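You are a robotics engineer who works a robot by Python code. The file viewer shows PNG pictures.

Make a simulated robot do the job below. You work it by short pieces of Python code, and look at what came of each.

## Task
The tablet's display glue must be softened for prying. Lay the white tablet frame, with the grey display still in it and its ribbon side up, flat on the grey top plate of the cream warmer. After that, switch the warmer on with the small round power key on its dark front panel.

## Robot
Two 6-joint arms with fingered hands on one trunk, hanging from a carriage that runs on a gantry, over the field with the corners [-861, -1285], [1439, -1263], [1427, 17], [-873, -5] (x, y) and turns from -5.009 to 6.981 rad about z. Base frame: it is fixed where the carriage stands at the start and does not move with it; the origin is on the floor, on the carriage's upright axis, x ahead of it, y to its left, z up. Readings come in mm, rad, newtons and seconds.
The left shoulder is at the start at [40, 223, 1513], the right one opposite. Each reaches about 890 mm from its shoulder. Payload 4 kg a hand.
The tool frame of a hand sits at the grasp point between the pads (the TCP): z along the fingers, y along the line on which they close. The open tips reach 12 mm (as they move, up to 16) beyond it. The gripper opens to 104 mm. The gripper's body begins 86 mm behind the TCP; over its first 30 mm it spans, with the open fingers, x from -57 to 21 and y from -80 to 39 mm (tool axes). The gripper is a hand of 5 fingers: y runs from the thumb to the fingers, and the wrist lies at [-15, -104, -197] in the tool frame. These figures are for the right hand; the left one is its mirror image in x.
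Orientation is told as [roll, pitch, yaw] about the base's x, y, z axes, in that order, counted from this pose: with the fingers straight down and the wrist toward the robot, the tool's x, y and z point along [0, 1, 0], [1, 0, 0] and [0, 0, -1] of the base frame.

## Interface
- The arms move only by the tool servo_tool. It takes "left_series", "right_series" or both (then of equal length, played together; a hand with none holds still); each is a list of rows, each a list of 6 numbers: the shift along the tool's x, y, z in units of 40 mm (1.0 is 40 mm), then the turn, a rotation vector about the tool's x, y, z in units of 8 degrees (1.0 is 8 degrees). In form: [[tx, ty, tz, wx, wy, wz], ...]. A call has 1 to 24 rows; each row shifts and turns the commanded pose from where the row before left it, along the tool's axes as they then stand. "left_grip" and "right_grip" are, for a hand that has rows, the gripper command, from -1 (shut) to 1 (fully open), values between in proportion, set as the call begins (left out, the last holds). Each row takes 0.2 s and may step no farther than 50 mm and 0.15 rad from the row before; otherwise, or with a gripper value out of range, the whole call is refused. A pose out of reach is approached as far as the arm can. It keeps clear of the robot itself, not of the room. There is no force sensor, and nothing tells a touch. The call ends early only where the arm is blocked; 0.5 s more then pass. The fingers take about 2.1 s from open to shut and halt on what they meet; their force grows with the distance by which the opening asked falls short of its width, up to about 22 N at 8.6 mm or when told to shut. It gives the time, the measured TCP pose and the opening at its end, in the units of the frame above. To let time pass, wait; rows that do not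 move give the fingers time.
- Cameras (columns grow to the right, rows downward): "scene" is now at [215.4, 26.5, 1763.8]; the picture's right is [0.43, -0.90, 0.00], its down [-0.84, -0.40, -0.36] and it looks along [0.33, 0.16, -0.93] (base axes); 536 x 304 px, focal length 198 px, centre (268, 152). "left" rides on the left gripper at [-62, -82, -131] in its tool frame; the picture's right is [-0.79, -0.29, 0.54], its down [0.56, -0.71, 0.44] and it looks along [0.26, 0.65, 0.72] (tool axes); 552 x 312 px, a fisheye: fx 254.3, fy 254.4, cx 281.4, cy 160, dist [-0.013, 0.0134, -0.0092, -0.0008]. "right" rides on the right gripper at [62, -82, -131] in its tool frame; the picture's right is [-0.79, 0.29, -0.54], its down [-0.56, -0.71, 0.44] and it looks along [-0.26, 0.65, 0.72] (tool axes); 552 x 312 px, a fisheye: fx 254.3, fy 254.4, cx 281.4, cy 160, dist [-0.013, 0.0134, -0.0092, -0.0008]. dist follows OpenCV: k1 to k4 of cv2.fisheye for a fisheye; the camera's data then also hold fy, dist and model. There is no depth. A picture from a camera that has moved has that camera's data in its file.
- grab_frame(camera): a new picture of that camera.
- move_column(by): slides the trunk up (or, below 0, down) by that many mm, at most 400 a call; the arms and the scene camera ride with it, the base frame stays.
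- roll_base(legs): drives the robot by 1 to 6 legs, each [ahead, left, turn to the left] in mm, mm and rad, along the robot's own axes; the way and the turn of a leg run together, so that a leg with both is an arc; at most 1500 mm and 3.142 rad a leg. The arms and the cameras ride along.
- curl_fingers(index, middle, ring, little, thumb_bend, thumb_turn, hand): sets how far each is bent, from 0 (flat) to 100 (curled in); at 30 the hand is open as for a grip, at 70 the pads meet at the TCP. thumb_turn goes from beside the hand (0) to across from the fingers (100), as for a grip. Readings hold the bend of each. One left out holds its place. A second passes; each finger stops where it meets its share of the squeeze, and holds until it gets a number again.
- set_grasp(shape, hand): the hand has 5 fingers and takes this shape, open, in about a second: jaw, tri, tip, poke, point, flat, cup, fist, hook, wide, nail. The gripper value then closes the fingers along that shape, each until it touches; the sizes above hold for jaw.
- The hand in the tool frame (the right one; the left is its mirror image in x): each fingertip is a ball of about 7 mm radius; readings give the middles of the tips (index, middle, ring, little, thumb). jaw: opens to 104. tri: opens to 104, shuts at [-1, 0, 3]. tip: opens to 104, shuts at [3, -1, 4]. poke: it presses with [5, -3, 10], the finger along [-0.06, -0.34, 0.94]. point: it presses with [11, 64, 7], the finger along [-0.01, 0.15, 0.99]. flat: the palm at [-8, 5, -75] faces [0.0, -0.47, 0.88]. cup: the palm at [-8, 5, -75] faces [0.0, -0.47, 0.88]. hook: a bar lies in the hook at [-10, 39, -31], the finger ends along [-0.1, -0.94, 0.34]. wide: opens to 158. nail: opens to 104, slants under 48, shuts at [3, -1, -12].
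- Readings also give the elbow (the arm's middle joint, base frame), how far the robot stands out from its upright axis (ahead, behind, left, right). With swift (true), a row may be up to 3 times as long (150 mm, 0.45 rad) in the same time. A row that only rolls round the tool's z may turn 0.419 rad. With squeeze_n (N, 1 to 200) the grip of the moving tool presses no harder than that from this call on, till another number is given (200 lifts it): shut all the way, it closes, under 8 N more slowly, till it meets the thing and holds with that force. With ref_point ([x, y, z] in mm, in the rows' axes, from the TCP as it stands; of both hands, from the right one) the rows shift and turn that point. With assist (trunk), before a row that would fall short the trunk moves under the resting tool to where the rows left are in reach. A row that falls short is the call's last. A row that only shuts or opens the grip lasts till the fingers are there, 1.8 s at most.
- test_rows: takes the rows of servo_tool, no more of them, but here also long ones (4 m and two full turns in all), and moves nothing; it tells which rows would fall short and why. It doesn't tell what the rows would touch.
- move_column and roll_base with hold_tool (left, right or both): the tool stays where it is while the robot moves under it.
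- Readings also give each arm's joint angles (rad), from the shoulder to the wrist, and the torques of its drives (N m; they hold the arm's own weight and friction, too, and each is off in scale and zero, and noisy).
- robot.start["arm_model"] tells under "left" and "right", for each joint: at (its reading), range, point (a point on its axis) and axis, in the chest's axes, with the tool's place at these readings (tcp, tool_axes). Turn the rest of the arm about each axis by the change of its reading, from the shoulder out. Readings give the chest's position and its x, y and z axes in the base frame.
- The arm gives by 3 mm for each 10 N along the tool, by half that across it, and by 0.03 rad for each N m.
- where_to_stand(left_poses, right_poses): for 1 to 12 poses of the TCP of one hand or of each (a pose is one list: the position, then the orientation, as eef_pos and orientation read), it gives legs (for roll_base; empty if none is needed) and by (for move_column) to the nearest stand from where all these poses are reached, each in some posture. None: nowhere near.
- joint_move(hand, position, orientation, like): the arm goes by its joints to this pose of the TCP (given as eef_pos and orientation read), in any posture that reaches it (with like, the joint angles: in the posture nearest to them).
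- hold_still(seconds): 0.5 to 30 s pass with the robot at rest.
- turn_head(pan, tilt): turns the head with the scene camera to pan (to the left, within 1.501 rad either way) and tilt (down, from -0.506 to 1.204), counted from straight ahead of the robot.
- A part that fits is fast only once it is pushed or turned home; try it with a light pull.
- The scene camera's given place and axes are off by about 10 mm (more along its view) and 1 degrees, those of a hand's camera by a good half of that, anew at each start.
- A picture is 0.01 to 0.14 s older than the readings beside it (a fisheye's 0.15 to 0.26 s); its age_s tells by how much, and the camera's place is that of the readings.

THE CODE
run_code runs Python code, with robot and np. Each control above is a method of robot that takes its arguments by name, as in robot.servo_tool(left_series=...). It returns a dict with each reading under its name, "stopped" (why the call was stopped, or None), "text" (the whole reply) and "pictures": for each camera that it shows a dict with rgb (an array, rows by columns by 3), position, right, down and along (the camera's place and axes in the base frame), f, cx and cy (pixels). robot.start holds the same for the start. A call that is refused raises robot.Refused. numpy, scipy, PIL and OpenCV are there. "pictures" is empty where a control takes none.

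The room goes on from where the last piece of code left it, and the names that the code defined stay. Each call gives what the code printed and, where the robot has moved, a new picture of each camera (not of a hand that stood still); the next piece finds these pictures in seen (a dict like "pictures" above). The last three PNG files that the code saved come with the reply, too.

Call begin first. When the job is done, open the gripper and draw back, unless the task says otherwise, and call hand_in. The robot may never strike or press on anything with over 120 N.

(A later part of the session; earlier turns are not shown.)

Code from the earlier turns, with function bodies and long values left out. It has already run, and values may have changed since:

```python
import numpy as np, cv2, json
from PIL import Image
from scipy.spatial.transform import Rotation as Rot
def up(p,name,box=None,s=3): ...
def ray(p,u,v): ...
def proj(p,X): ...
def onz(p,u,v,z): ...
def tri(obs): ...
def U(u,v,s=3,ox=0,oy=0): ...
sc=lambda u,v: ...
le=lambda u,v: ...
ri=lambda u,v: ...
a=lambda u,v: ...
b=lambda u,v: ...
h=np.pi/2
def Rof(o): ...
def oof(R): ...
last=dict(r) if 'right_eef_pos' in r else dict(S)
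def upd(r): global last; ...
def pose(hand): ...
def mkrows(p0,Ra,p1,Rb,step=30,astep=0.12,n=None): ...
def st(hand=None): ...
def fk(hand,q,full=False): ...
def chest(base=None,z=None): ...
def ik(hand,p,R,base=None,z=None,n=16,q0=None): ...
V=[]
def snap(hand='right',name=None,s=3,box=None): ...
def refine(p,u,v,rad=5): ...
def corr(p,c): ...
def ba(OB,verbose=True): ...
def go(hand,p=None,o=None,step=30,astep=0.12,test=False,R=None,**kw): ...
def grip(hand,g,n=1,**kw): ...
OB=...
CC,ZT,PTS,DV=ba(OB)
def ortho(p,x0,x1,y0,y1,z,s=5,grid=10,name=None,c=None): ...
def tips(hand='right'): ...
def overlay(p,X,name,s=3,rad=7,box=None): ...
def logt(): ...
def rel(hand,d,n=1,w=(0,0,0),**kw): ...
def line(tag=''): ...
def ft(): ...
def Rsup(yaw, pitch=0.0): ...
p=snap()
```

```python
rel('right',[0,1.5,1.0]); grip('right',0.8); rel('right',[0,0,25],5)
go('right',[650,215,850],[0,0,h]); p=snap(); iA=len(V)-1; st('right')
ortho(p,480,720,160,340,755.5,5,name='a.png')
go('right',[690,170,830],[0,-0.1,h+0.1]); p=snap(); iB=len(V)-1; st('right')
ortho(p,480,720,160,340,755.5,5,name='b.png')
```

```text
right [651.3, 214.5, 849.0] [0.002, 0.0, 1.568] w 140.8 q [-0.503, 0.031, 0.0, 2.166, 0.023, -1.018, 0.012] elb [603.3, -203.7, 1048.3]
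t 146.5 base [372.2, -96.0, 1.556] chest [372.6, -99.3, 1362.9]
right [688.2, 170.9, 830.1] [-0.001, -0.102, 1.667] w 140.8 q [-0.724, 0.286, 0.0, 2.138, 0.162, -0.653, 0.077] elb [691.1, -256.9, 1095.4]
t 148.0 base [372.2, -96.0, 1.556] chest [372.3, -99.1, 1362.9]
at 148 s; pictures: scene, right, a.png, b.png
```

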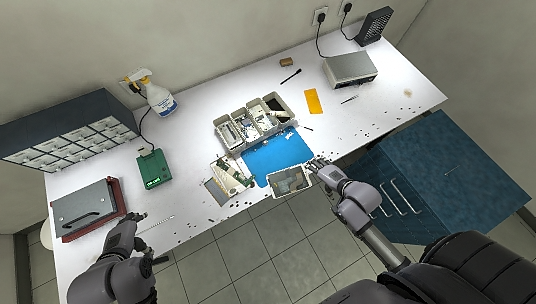

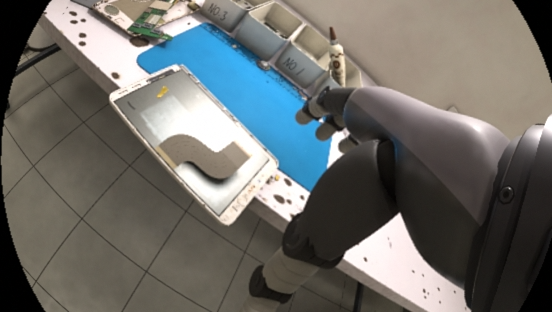

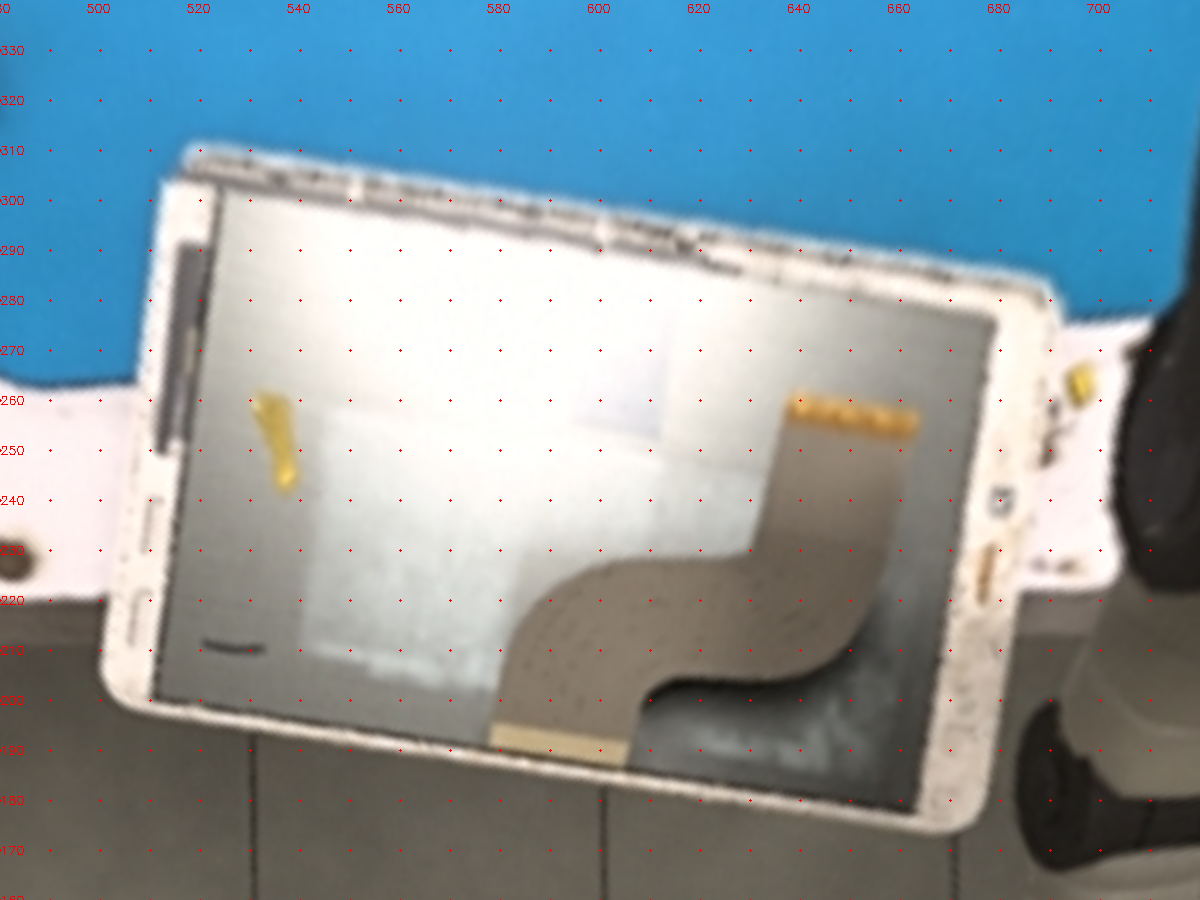

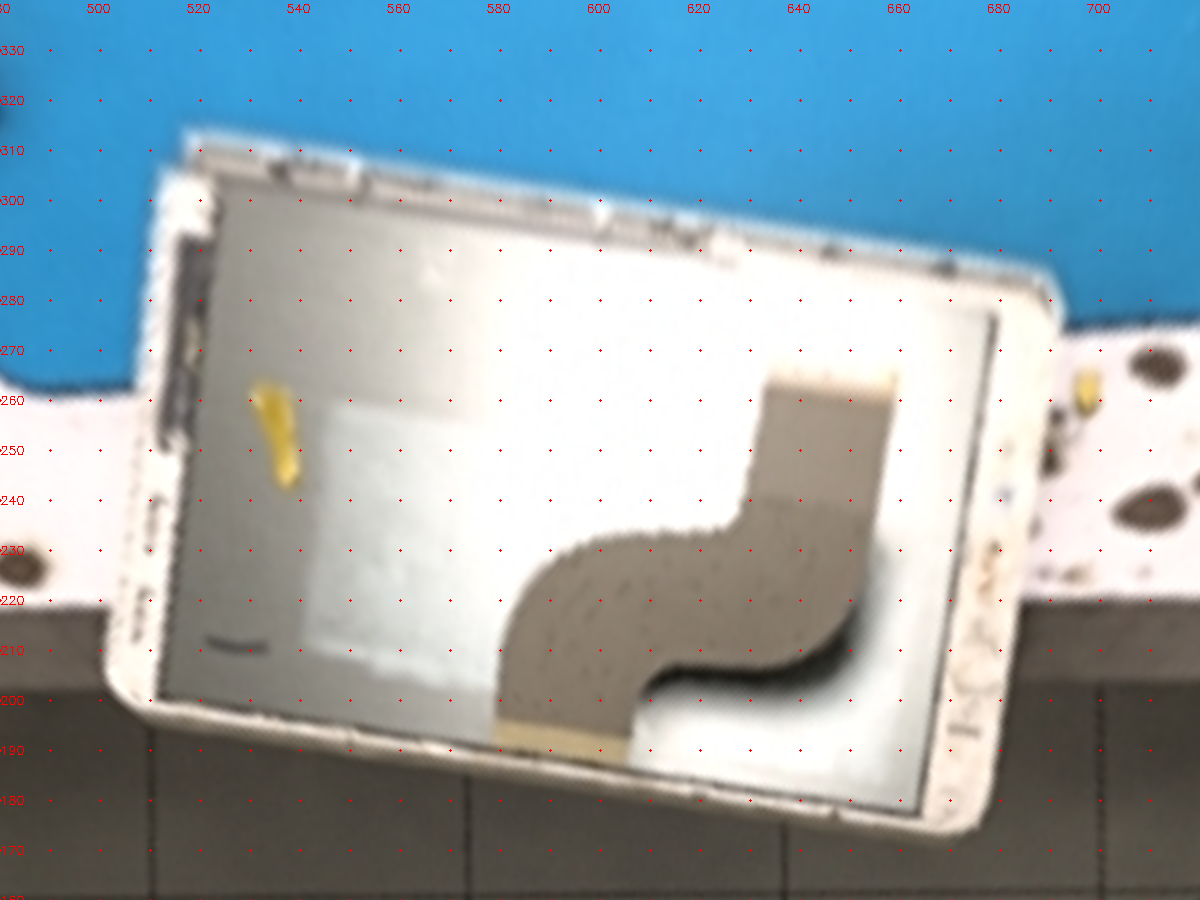

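```python
cv=lambda i:corr(V[i],CC)
print('ribbon end',tri([(cv(0),*U(662,712)),(cv(1),*U(722,492)),(cv(4),*U(575,583)),(cv(5),*U(672,450))]))
seed=[0.06,0.5,0,1.6,-2.4,0.8,-0.3]
for ah,lat in ((660,-350),(700,-300),(680,-380)):
  for dz in (-330,-400):
    for yaw in (0.05,0.2):
        s=ik('right',[ah,lat,dz],Rsup(yaw),[0,0,0],0,q0=seed)
        hd=1.332-yaw; b=np.array([1143,528])-Rot.from_euler('z',hd).as_matrix()[:2,:2]@[ah,lat]
        print(ah,lat,dz,yaw,[q.round(2).tolist() for q in s],b.round(), [fk('right',q,True)[2][3].round() for q in s])
for p,o in [([480,330,-200],[0,-0.7,0]),([480,330,-250],[0,-0.5,0]),([450,330,-150],[0,-1.0,0])]:
    print(p,o,ik('left',p,Rof(o),[0,0,0],0,q0=last['left_joint angles']))
```

```text
ribbon end (array([636.988, 345.116, 774.087]), [0.1, 1.0, 0.9, 0.3])
660 -350 -330 0.05 [[0.29, 0.49, 0.0, 1.52, -2.58, 0.9, -0.09]] [620.  -5.] [array([ 157., -386., -281.])]
660 -350 -330 0.2 [[0.3, 0.54, 0.0, 1.44, -2.34, 0.87, -0.35]] [546.  79.] [array([ 156., -399., -274.])]
660 -350 -400 0.05 [[0.26, 0.43, 0.0, 1.34, -2.55, 0.71, -0.22]] [620.  -5.] [array([ 150., -365., -295.])]
660 -350 -400 0.2 [[0.27, 0.46, 0.0, 1.25, -2.28, 0.7, -0.54]] [546.  79.] [array([ 152., -375., -289.])]
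700 -300 -330 0.05 [[0.41, 0.33, 0.0, 1.43, -2.73, 0.92, -0.12]] [656. -58.] [array([ 197., -334., -287.])]
700 -300 -330 0.2 [[0.41, 0.38, 0.0, 1.36, -2.5, 0.9, -0.35]] [574.  22.] [array([ 197., -350., -281.])]
700 -300 -400 0.05 [[0.38, 0.29, 0.0, 1.24, -2.7, 0.72, -0.21]] [656. -58.] [array([ 189., -320., -296.])]
700 -300 -400 0.2 [[0.39, 0.33, 0.0, 1.16, -2.44, 0.71, -0.52]] [574.  22.] [array([ 191., -333., -290.])]
680 -380 -330 0.05 [[0.36, 0.52, 0.0, 1.39, -2.5, 0.85, -0.19]] [585. -16.] [array([ 173., -394., -269.])]
680 -380 -330 0.2 [[0.37, 0.55, 0.0, 1.3, -2.26, 0.84, -0.47]] [510.  74.] [array([ 174., -403., -262.])]
680 -380 -400 0.05 [[0.33, 0.45, 0.0, 1.2, -2.45, 0.67, -0.34]] [585. -16.] [array([ 170., -373., -283.])]
680 -380 -400 0.2 [[0.35, 0.48, 0.0, 1.1, -2.17, 0.68, -0.68]] [510.  74.] [array([ 174., -380., -277.])]
[480, 330, -200] [0, -0.7, 0] [array([-0.193,  0.591,  0.   ,  2.453,  0.023, -0.909,  0.577])]
[480, 330, -250] [0, -0.5, 0] [array([-0.121,  0.497,  0.   ,  2.406,  0.16 , -1.11 ,  0.406])]
[450, 330, -150] [0, -1.0, 0] []
at 148 s; pictures: none, as the robot has not moved
```

```python
def drive(x,y,hd,**kw):
    b=last['robot x, y, heading']; d=Rot.from_euler('z',-b[2]).as_matrix()[:2,:2]@(np.array([x,y])-b[:2])
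    legs=[[float(d[0]),float(d[1]),0]]
    if abs(hd-b[2])>0.003: legs.append([0,0,float(hd-b[2])])
    return upd(robot.roll_base(legs=legs,**kw))
def wpos(rp):
    c,Rc=chest(); return c+Rc@np.array(rp,float)
go('right',[660,220,930],[0,0,h])
hd=last['robot x, y, heading'][2]
grip('left',-0.9)
go('left',wpos([490,330,-240]),[0,-0.55,hd]); 
drive(90,-560,1.37); st()
r=upd(robot.set_grasp(shape='tri',hand='right'))
hd=last['robot x, y, heading'][2]
r=upd(robot.joint_move(hand='right',position=wpos([660,-365,-350]).tolist(),orientation=oof(Rsup(1.42)).tolist(),like=[0.3,0.5,0,1.45,-2.52,0.85,-0.15])); st()
grip('right',-0.55); line(); ft()
```

```text
left [-131.8, -17.5, 1123.2] [-0.001, -0.548, 1.378] w 3.7 q [-0.084, 0.459, 0.0, 2.382, 0.147, -1.079, 0.372] elb [-266.2, -447.6, 1052.2]
right [436.4, -303.9, 930.8] [0.003, 0.0, 1.39] w 140.8 q [-0.469, 0.122, 0.0, 2.403, 0.065, -1.283, 0.084] elb [338.1, -698.5, 1042.9]
t 158.6 base [95.5, -561.4, 1.378] chest [94.9, -564.6, 1363.1]
solution.py:74: UserWarning: Gimbal lock detected. Setting third angle to zero since it is not possible to uniquely determine all angles.
left [-131.6, -17.5, 1123.2] [0.001, -0.548, 1.375] w 3.7 q [-0.084, 0.459, 0.0, 2.382, 0.148, -1.079, 0.372] elb [-265.6, -446.9, 1052.5]
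right [582.6, 16.4, 1014.1] [1.526, 1.569, -0.193] w 97.6 q [0.29, 0.501, 0.0, 1.443, -2.543, 0.829, -0.141] elb [504.0, -483.6, 1085.3]
t 163.2 base [95.6, -561.4, 1.377] chest [95.0, -564.5, 1362.7]
 [582.1, 16.6, 1014.3] [1.878, 1.569, 0.156] w 23.5 tq [11.62, 7.36, 1.4, 6.53, 0.8, -0.82, 0.08] tipz [ 995.5  995.6 1021.  1034.2]
   tips [[6.9, 18.8, 3.8], [-9.3, 18.7, 4.0], [-25.6, -6.8, -54.3], [-41.9, -9.5, -61.7], [0.0, -19.9, 3.2]] [62.0, 61.0, 95.0, 96.0, 61.0, 100.0]
at 166 s; pictures: scene, right, left
```

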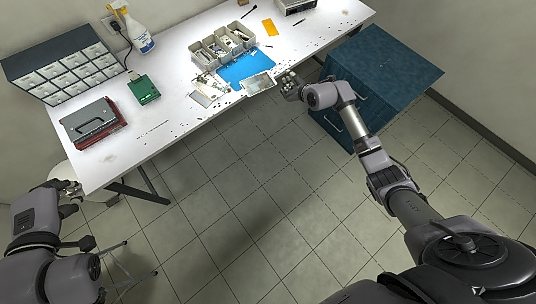

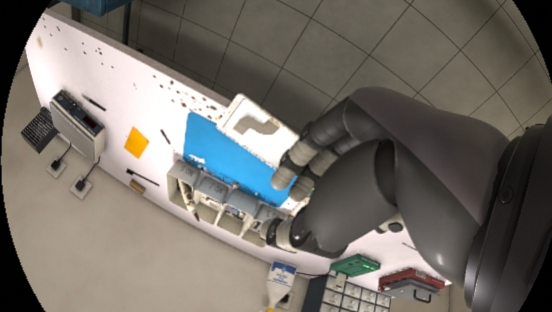

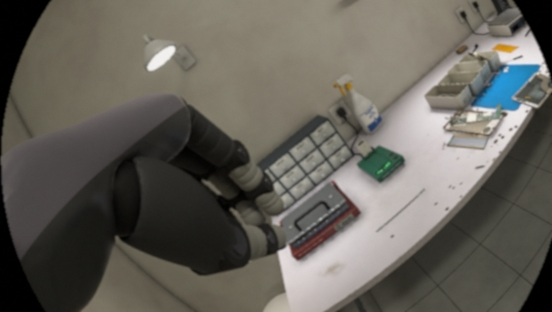

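```python
import warnings; warnings.filterwarnings('ignore')
print(pose('right')[1])
r=upd(robot.move_column(by=-255)); st()
b=last['robot x, y, heading']; P=pose('right')[0]
drive(b[0]+560-P[0],b[1]+125-P[1],b[2]); st()
r=upd(robot.turn_head(pan=-0.45,tilt=0.9))
def upr(p,name,s=3,box=None):
    im=Image.fromarray(p['rgb'])
    if box: im=im.crop(box)
    im.resize((im.width*s,im.height*s),Image.LANCZOS).rotate(180).save(name)
p=snap(); upr(p,'a.png'); ortho(p,480,720,160,340,755.5,5,name='b.png'); print(pose('right')[1]); print(tips())
```

```text
[[ 0.989  0.002  0.151]
 [-0.151  0.     0.989]
 [ 0.002 -1.     0.001]]
left [-133.0, -17.2, 868.7] [0.001, -0.548, 1.376] w 3.7 q [-0.086, 0.459, 0.0, 2.382, 0.147, -1.077, 0.372] elb [-265.1, -446.8, 798.9]
right [581.1, 16.5, 758.8] [1.945, 1.569, 0.224] w 23.5 q [0.288, 0.499, 0.0, 1.442, -2.543, 0.826, -0.141] elb [507.2, -485.2, 828.4]
t 169.2 base [95.6, -561.4, 1.377] chest [95.6, -564.2, 1109.7]
left [-154.1, 90.6, 868.5] [0.002, -0.547, 1.374] w 3.7 q [-0.086, 0.457, 0.0, 2.382, 0.147, -1.077, 0.37] elb [-285.2, -341.4, 797.9]
right [559.9, 124.4, 757.8] [1.544, 1.569, -0.176] w 23.5 q [0.288, 0.499, 0.0, 1.442, -2.543, 0.826, -0.141] elb [484.3, -375.6, 829.2]
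t 171.0 base [72.6, -455.5, 1.373] chest [73.6, -456.9, 1110.1]
[[ 0.989  0.002  0.15 ]
 [-0.15   0.     0.989]
 [ 0.002 -1.     0.001]]
[[567.324 127.631 738.114]
 [551.336 130.253 738.187]
 [526.451  75.04  763.625]
 [509.396  70.641 766.193]
 [560.344 128.058 776.802]]
at 173 s; pictures: scene, right, left, a.png, b.png
```

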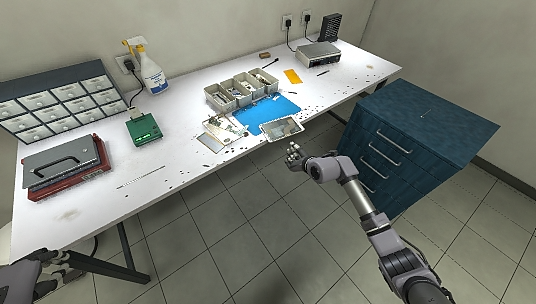

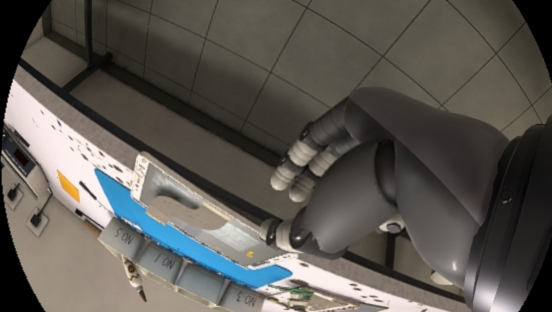

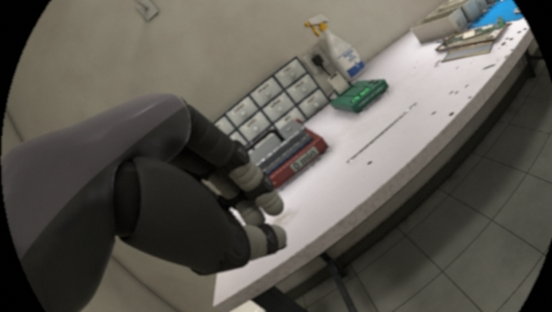

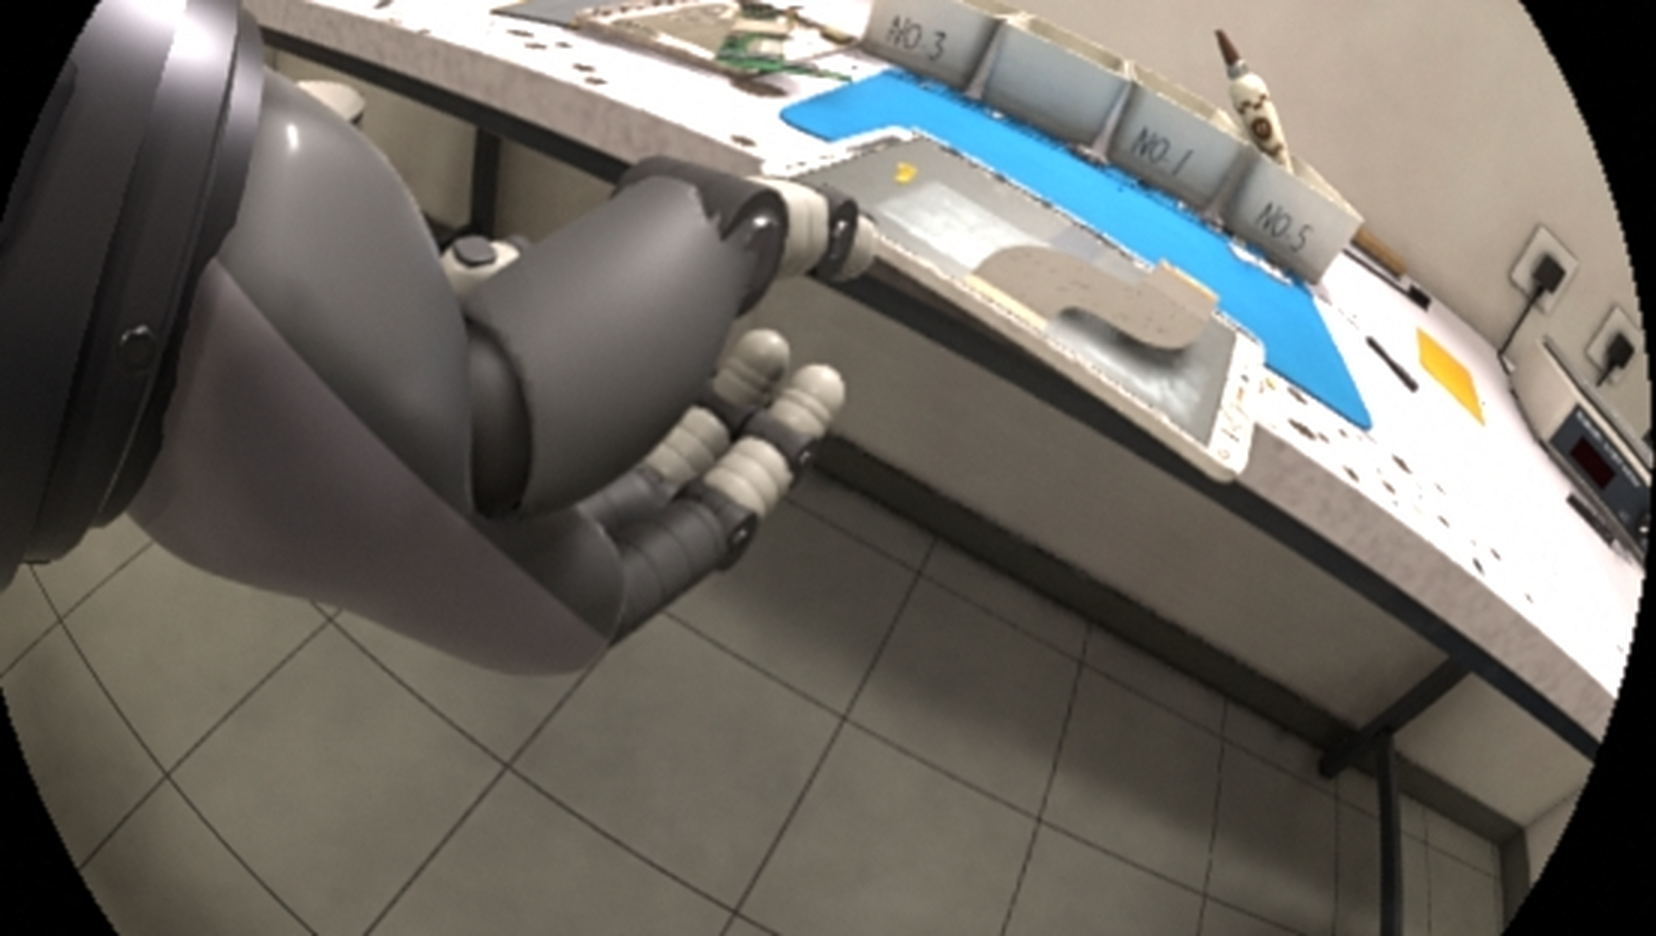

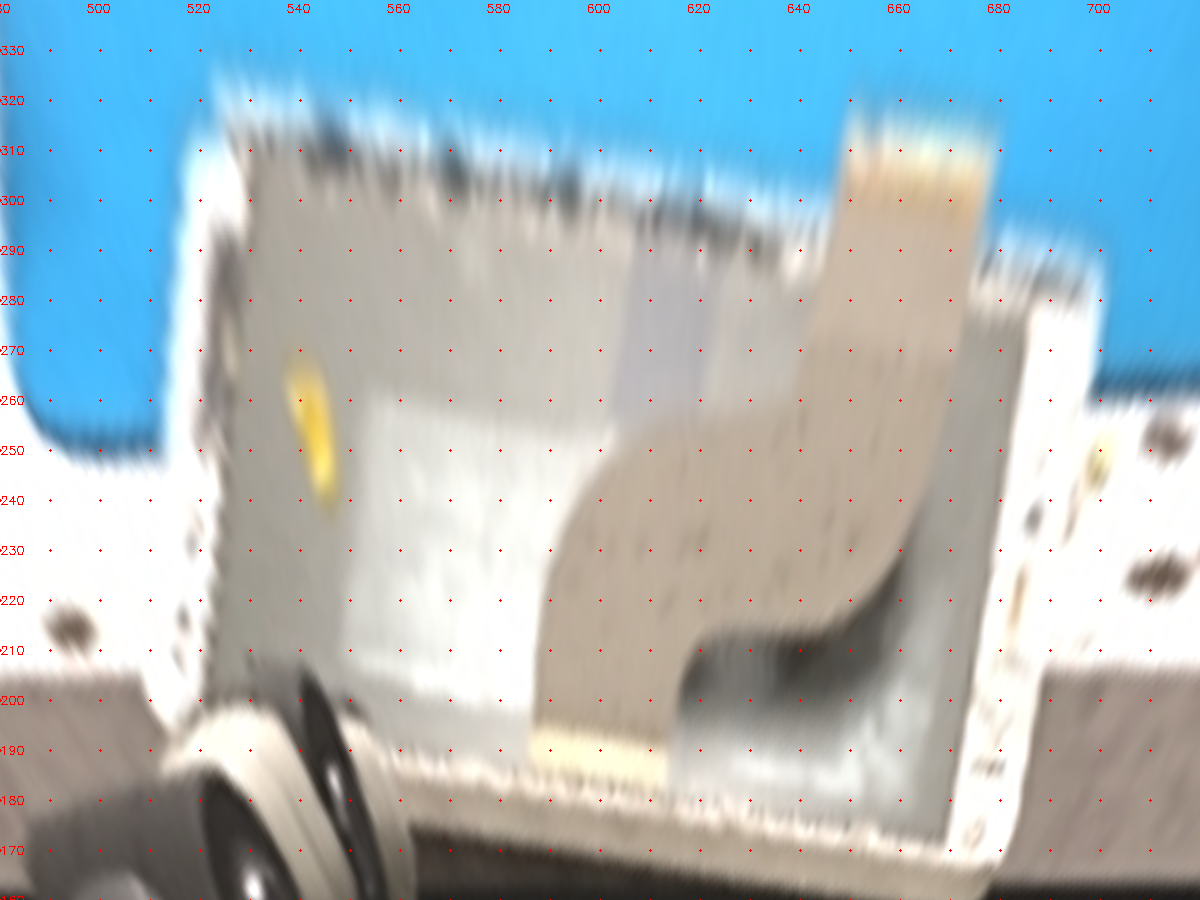

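```python
iC=len(V)-1
rel('right',[0,0,70],3); rel('right',[10,40,0],2); p=snap(); iD=len(V)-1; upr(p,'a.png')
ortho(p,380,800,190,340,750,3,name='b.png'); ortho(V[iC],380,800,190,340,750,3,name='c.png'); print(iA,iB,iC,iD)
```

```text
29 30 31 32
at 175 s; pictures: scene, right, a.png, b.png, c.png
```

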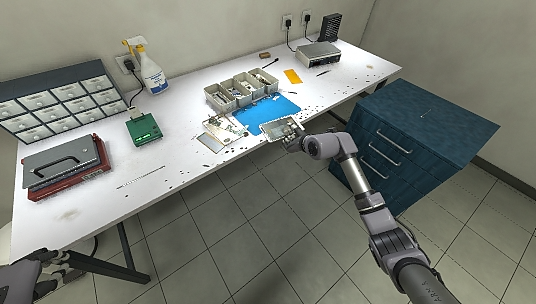

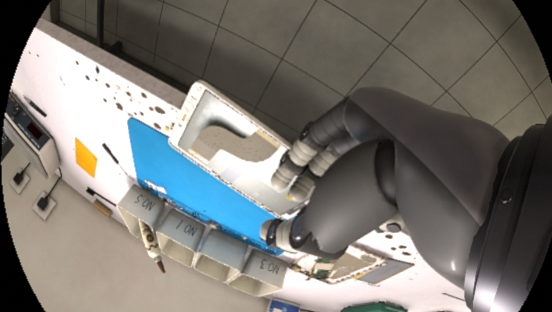

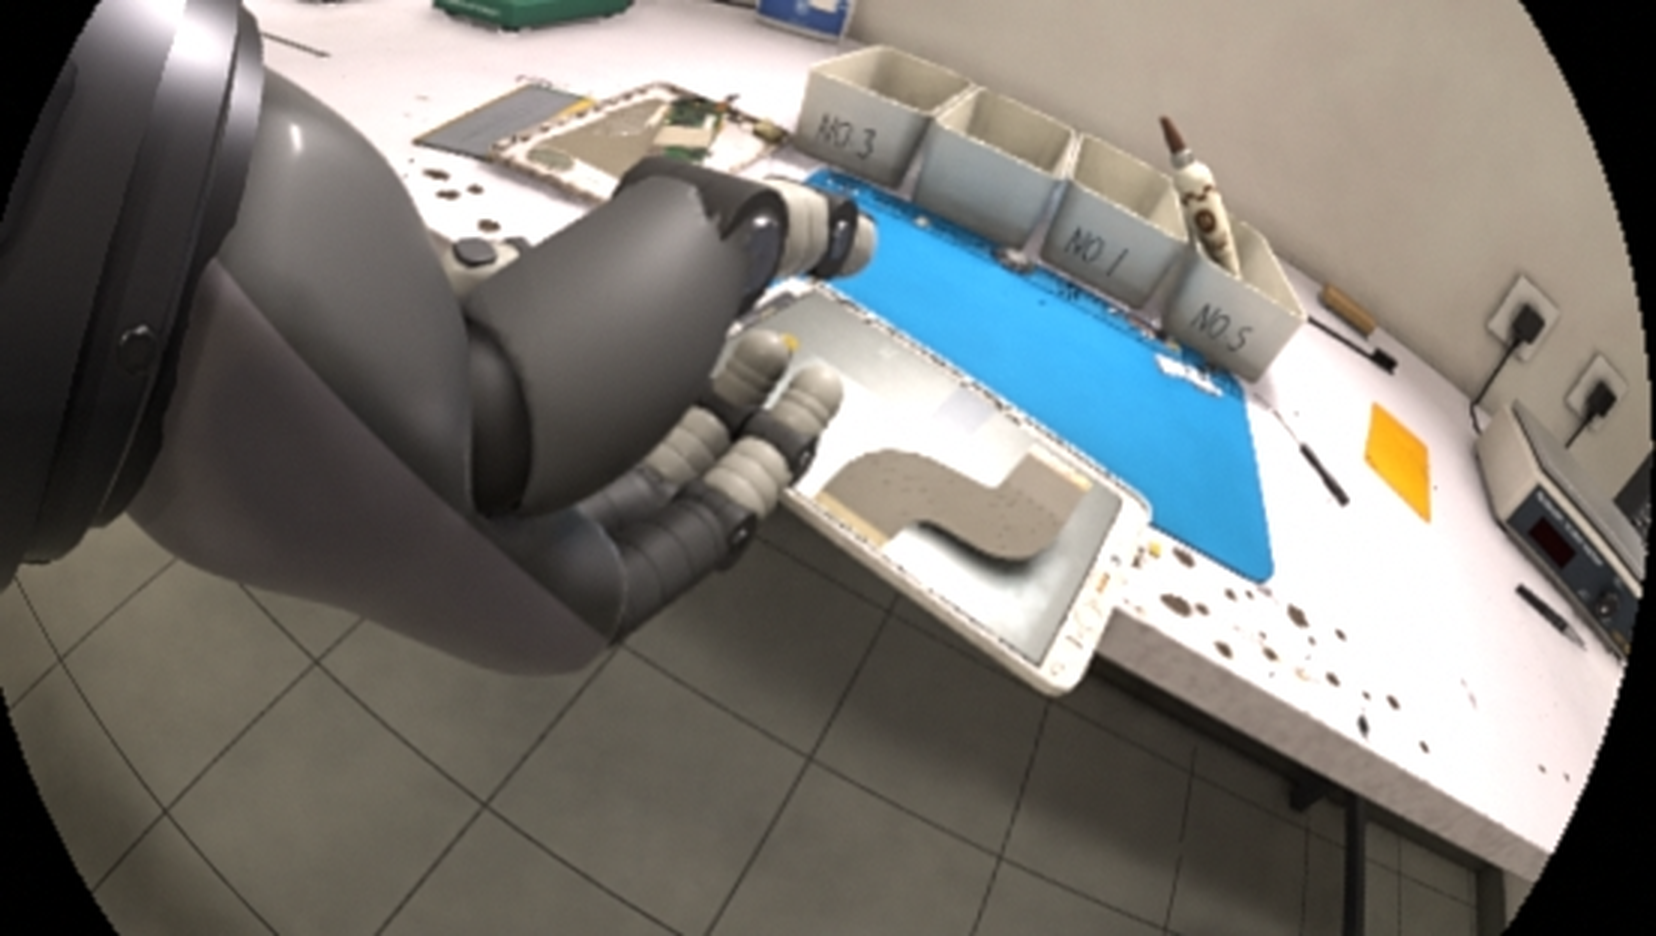

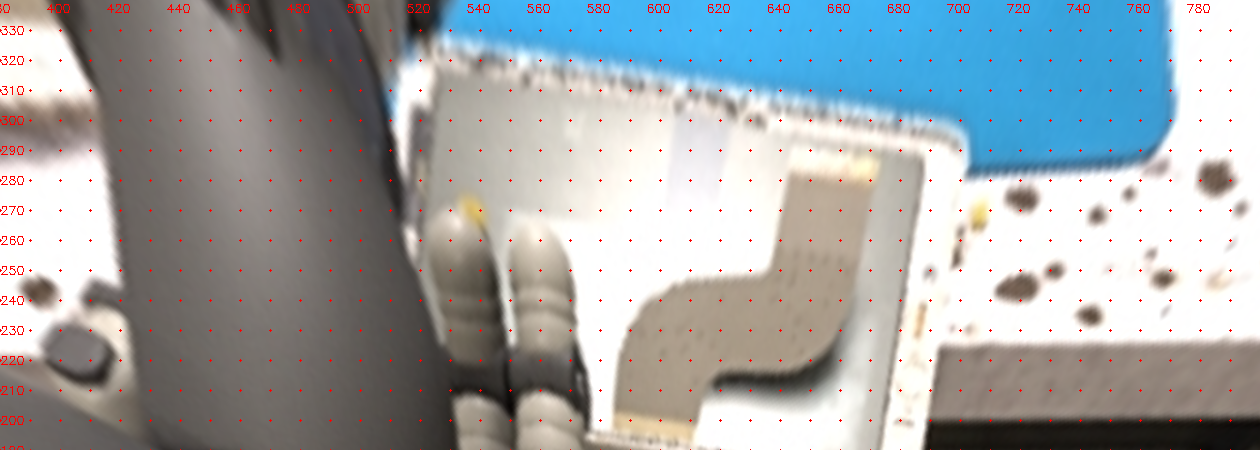

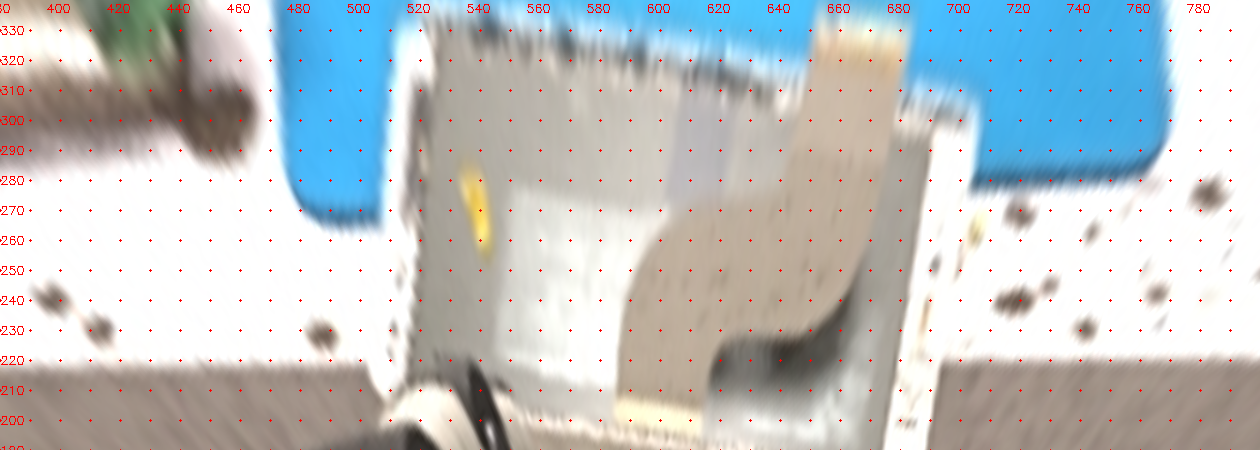

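```python
CC0=CC.copy()
def px(i,x,y,z,ref=0):
    uv=proj(corr(V[i],CC0),[x,y,z])[0]
    return refine(V[i],*uv,rad=ref) if ref else tuple(uv)
def UR(u,v): return U(1655-u,935-v)
new={'s20':{3:(714,273),iD:(721,274),iC:(720.5,269)},'s21':{3:(712,244),iD:(719.5,244.5),iC:(718.5,240)},'s22':{3:(737,235),iD:(743.5,235),iC:(742,230.5)},
 's23':{3:(761,247),iD:(768,247),iC:(766,242)},'s24':{3:(739,267),iD:(746,268),iC:(744.5,263)},'s7':{iD:(393,243),iC:(398,241)},'s8':{iC:(414,230.5)},'s1':{iC:(488,229)}}
for k,d in new.items():
    OB.setdefault(k,{}).update({i:px(i,*xy,750,0) for i,xy in d.items()})
OB['s20'][iB]=px(iB,711.5,267,755.5); OB['s21'][iB]=px(iB,710,238.5,755.5); OB['s1'][iB]=px(iB,484.5,226.5,755.5); OB['s1'][iA]=px(iA,482,228,755.5)
OB['tNL']={iA:px(iA,511,200.5,755.5),iB:px(iB,512,201,755.5)}
OB['tNR']={iA:px(iA,663,178,755.5),iB:px(iB,664,177,755.5),iC:UR(1207,446),iD:UR(1039,664)}
OB['tFR']={iA:px(iA,679,276.5,755.5),iB:px(iB,679,277,755.5),iC:UR(1235,330),iD:UR(1123,500)}
OB['tFL']={iA:px(iA,525,302.5,755.5),iB:px(iB,524,304,755.5),iC:UR(915,136),iD:UR(817,293)}
OB['rL']={iA:px(iA,578,191,755.5),iB:px(iB,579,191,755.5),iC:UR(965,283),iD:UR(812,503)}
OB['rR']={iA:px(iA,605,187,755.5),iB:px(iB,605.5,187,755.5),iC:UR(1037,332),iD:UR(877,548)}
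CC,ZT,PTS,DV=ba(OB)
for i in (iA,iB,iC,iD): print(i,DV[i])
overlay(V[iD],tips(),'a.png',s=6,box=(230,130,350,260))
```

```text
cost 80.79461562948995 435 cam [-0.003  0.008 -0.    -1.205  2.893 -6.479] sd [0.002 0.002 0.002 0.504 0.515 0.998] zt 750.1055131141671 0.5673043507694209
s1 [483.129 230.813 750.06 ]
s2 [528.12  246.002 750.083]
s3 [559.39  233.593 750.116]
s4 [629.119 260.843 750.141]
s5 [618.538 236.051 750.137]
s7 [392.97  242.101 750.08 ]
s8 [408.781 232.062 750.075]
s9 [450.531 414.746 750.155]
s10 [689.253 239.975 750.119]
m1 [618.023 418.104 753.289]
dNL [526.363 279.113 757.967]
dNR [681.402 281.69  757.764]
dFR [679.847 382.297 755.837]
dFL [522.214 380.587 754.823]
pFL [1060.832  566.39   822.253]
pBL [1094.536  716.604  821.516]
pBR [1315.262  662.6    824.5  ]
pFR [1281.03   513.697  825.266]
key [1252.56   509.152  788.394]
nBL [1059.958  559.691  759.55 ]
nTL [1062.818  555.345  805.672]
nBR [1279.293  509.201  760.108]
nTR [1276.779  506.794  806.062]
s11 [1118.555  293.425  750.093]
s12 [1221.041  321.261  750.103]
s13 [965.286 537.976 750.121]
w1 [1229.685  942.402  839.403]
w2 [1325.804  940.591  921.579]
knob [1191.874  511.997  781.615]
s20 [717.776 272.921 750.158]
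s21 [716.081 243.746 750.141]
s22 [740.796 234.949 750.019]
s23 [765.05  246.914 750.043]
s24 [742.786 267.071 750.15 ]
tNL [514.565 201.036 754.961]
tNR [667.673 178.851 753.421]
tFR [681.681 275.486 757.733]
tFL [528.393 301.19  757.809]
rL [582.241 191.831 753.705]
rR [608.29  188.285 753.068]
29 [ 0.     0.001  0.     0.198 -0.134  0.326]
30 [-0.     0.001 -0.     0.21   0.058 -0.479]
31 [-0.001  0.    -0.001  0.117  0.348 -0.464]
32 [ 0.001 -0.     0.001 -0.069 -0.292  0.756]
at 175 s; pictures: a.png
```

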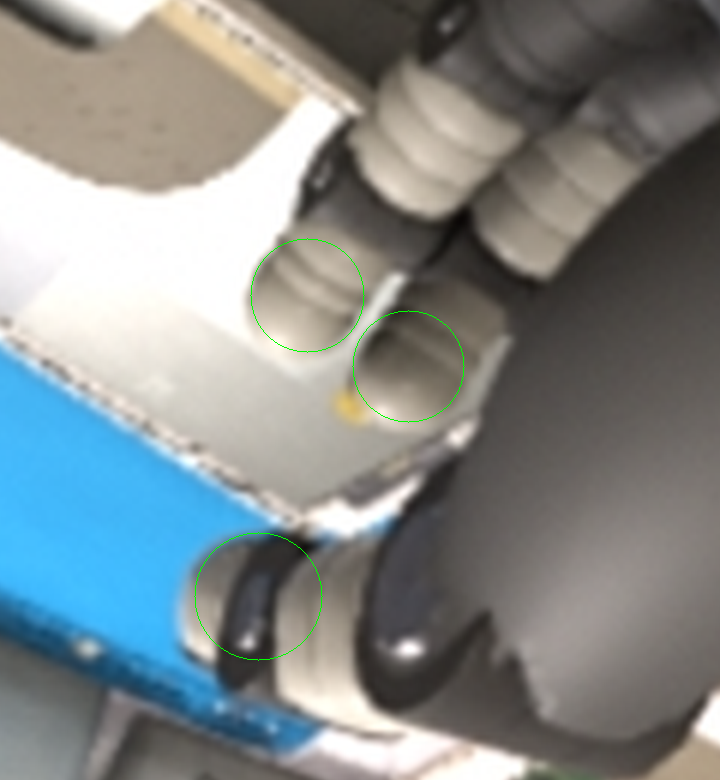

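```python
yawT=h-0.143; vT=np.array([np.cos(yawT),np.sin(yawT),0]); uT=np.array([np.sin(yawT),-np.cos(yawT),0])
G=np.array([569.9,204.7,752.5]); RG=Rsup(yawT,-0.04)
go('right',G-55*vT+[0,0,60],R=RG)
go('right',G-55*vT+[0,0,-1],R=RG,step=20)
go('right',G-28*vT+[0,0,-0.7],R=RG,step=10); line(); print(tips())
p=snap(); upr(p,'a.png'); st('right')
```

```text
[566.2, 176.0, 751.7] [3.051, 1.537, 1.332] w 23.5 tq [13.11, 6.04, 1.32, 7.36, 0.87, -0.69, 0.0] tipz [733.1 733.1 756.6 771.7]
[[573.735 179.354 733.06 ]
 [557.742 181.942 733.117]
 [532.816 125.883 756.591]
 [515.755 121.37  758.907]
 [566.513 178.51  771.696]]
right [566.2, 176.0, 751.7] [3.051, 1.537, 1.332] w 23.5 q [0.438, 0.408, 0.0, 1.194, -2.538, 0.724, -0.29] elb [464.9, -326.2, 834.9]
t 179.6 base [72.5, -455.3, 1.373] chest [74.8, -455.0, 1108.8]
at 180 s; pictures: scene, right, a.png
```

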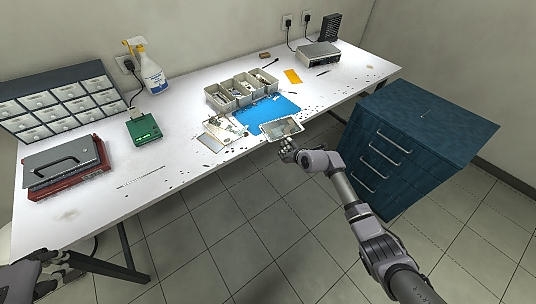

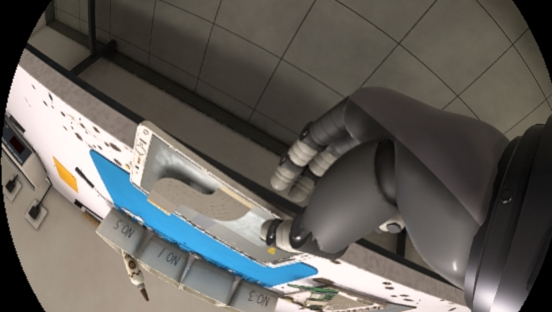

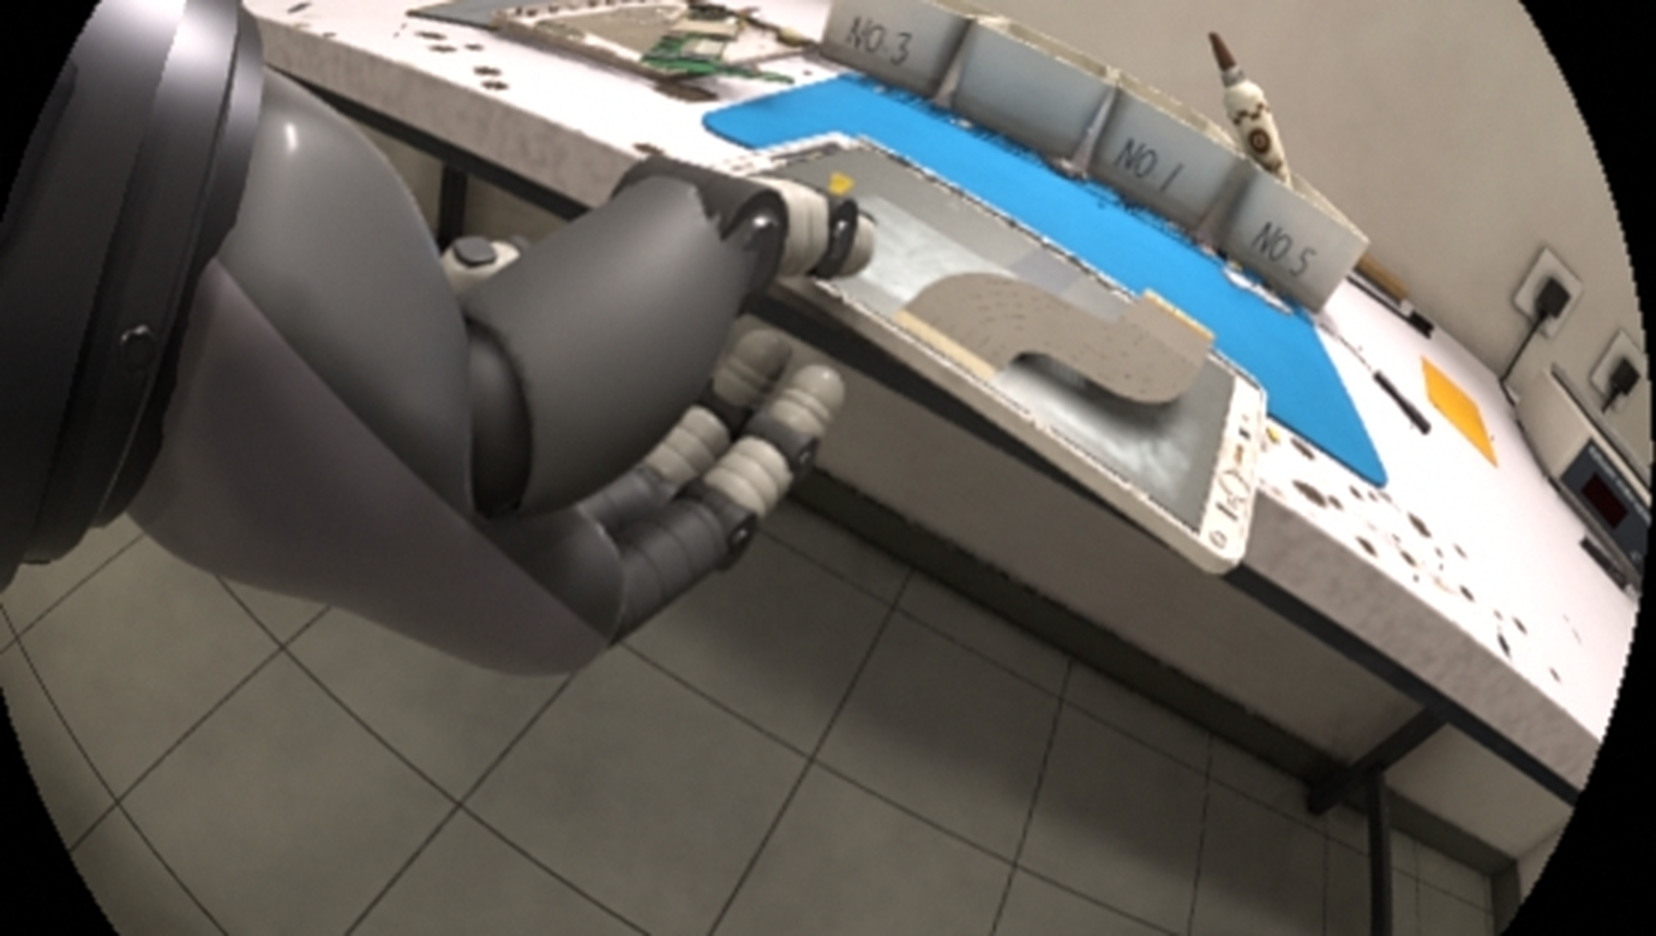

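```python
P=pose('right')[0]
rel('right',G+[0,0.5,0]-P,8); line('in'); print(tips())
p=snap(); upr(p,'a.png',5,(130,100,380,290))
grip('right',-0.8,squeeze_n=16); line(); ft()
grip('right',-1); upd(robot.hold_still(seconds=1)); line('shut'); ft(); print(tips())
p=snap(); upr(p,'b.png'); iG=len(V)-1
```

```text
in [570.3, 207.0, 752.7] [3.066, 1.539, 1.345] w 23.5 tq [14.75, 5.72, 1.67, 7.36, 0.96, -0.75, -0.01] tipz [734.  734.1 757.7 772.7]
[[577.824 210.305 734.047]
 [561.836 212.924 734.114]
 [536.821 156.959 757.714]
 [519.753 152.484 760.055]
 [570.637 209.546 772.691]]
 [570.3, 207.2, 752.8] [3.059, 1.539, 1.339] w 11.9 tq [15.83, 5.05, 2.32, 6.92, 0.71, -0.83, -0.02] tipz [743.3 744.  758.  760.6]
   tips [[5.6, 9.6, 3.1], [-9.9, 8.9, 2.7], [-26.1, -7.1, -58.2], [-42.0, -8.5, -64.6], [0.0, -7.8, 1.4]] [70.0, 69.0, 97.0, 98.0, 65.0, 100.0]
shut [570.3, 207.0, 752.8] [3.021, 1.539, 1.3] w 7.1 tq [14.89, 5.39, 1.77, 6.35, 0.86, -0.69, 0.07] tipz [744.  744.9 754.8 759.8]
   tips [[6.4, 8.9, 2.8], [-10.7, 8.0, 3.3], [-26.7, -4.2, -66.0], [-44.2, -6.9, -69.8], [0.1, -6.9, 1.9]] [70.0, 70.0, 100.0, 100.0, 68.0, 100.0]
[[577.122 209.082 744.017]
 [560.282 212.108 744.867]
 [533.998 145.643 754.813]
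 [516.104 144.425 757.325]
 [570.624 208.651 759.757]]
at 186 s; pictures: scene, right, a.png, b.png
```

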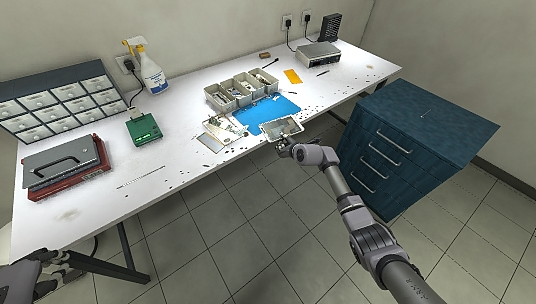

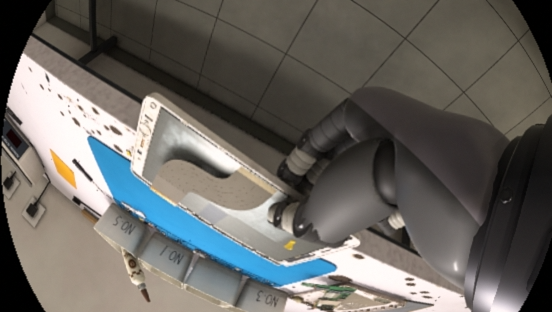

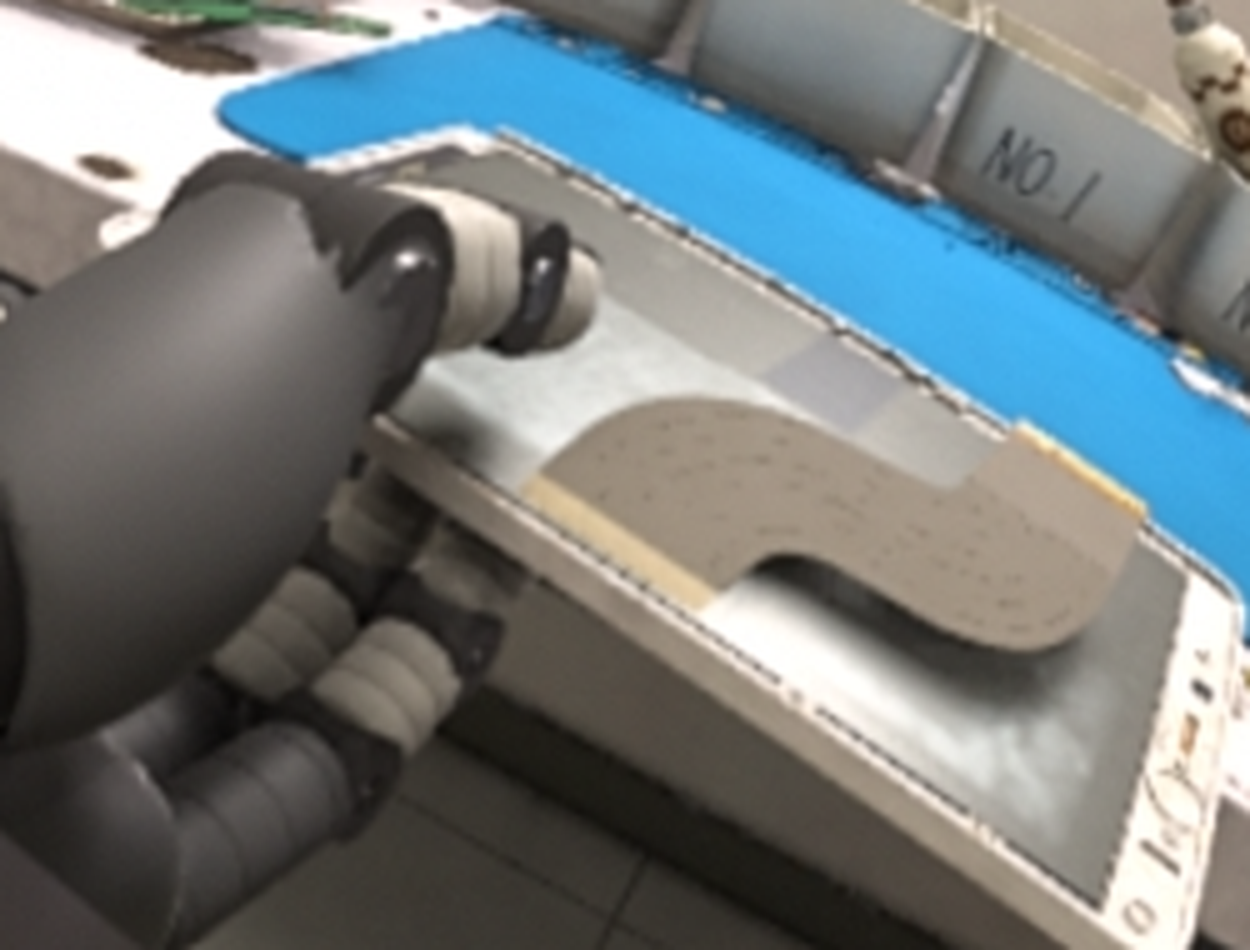

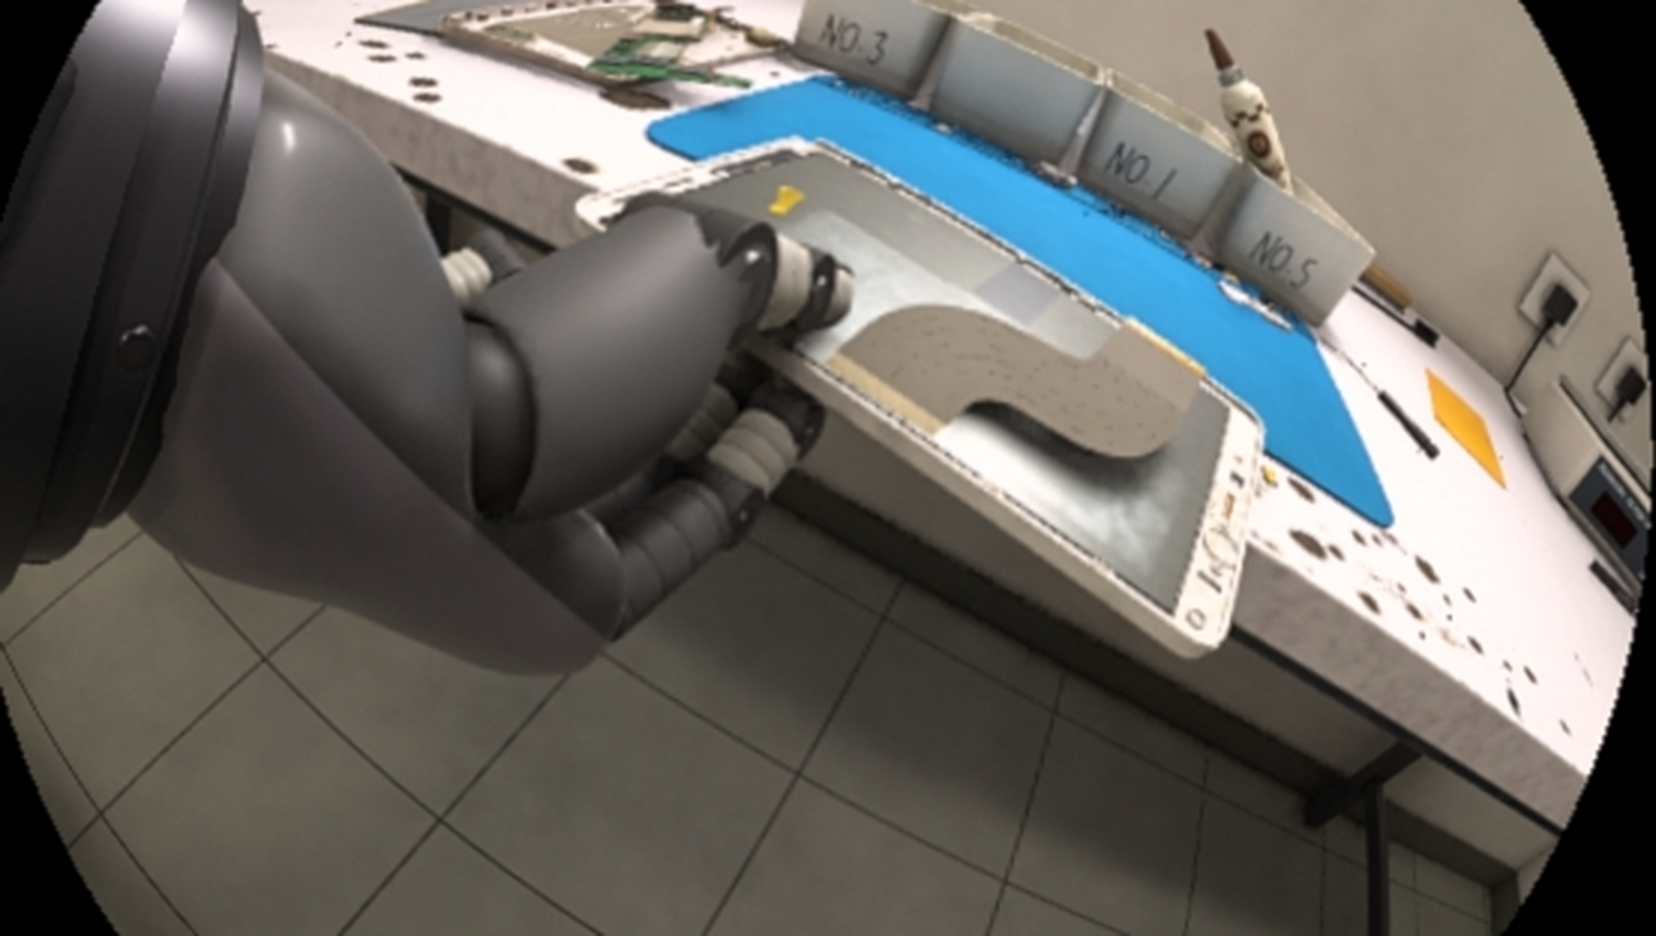

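```python
rel('right',[0,0,12],8); line('lift'); ft()
p=snap(); upr(p,'a.png')
upd(robot.hold_still(seconds=3)); line(); ft()
p=snap(); upr(p,'b.png')
```

```text
lift [570.2, 205.7, 765.0] [3.046, 1.538, 1.327] w 7.0 tq [16.72, 5.74, 1.83, 7.64, 0.93, -0.95, -0.04] tipz [755.1 757.1 767.  771.2]
   tips [[5.9, 10.0, 3.0], [-10.7, 8.0, 3.3], [-26.7, -4.2, -66.0], [-44.2, -6.9, -69.8], [1.1, -6.2, 0.8]] [70.0, 70.0, 100.0, 100.0, 68.0, 100.0]
 [570.6, 205.1, 766.5] [3.052, 1.54, 1.334] w 7.0 tq [16.04, 6.05, 1.9, 7.79, 1.03, -0.91, 0.01] tipz [756.6 758.6 768.6 772.7]
   tips [[5.9, 10.0, 3.0], [-10.7, 8.0, 3.3], [-26.7, -4.2, -66.0], [-44.2, -6.9, -69.8], [1.1, -6.2, 0.8]] [70.0, 70.0, 100.0, 100.0, 68.0, 100.0]
at 192 s; pictures: scene, right, a.png, b.png
```

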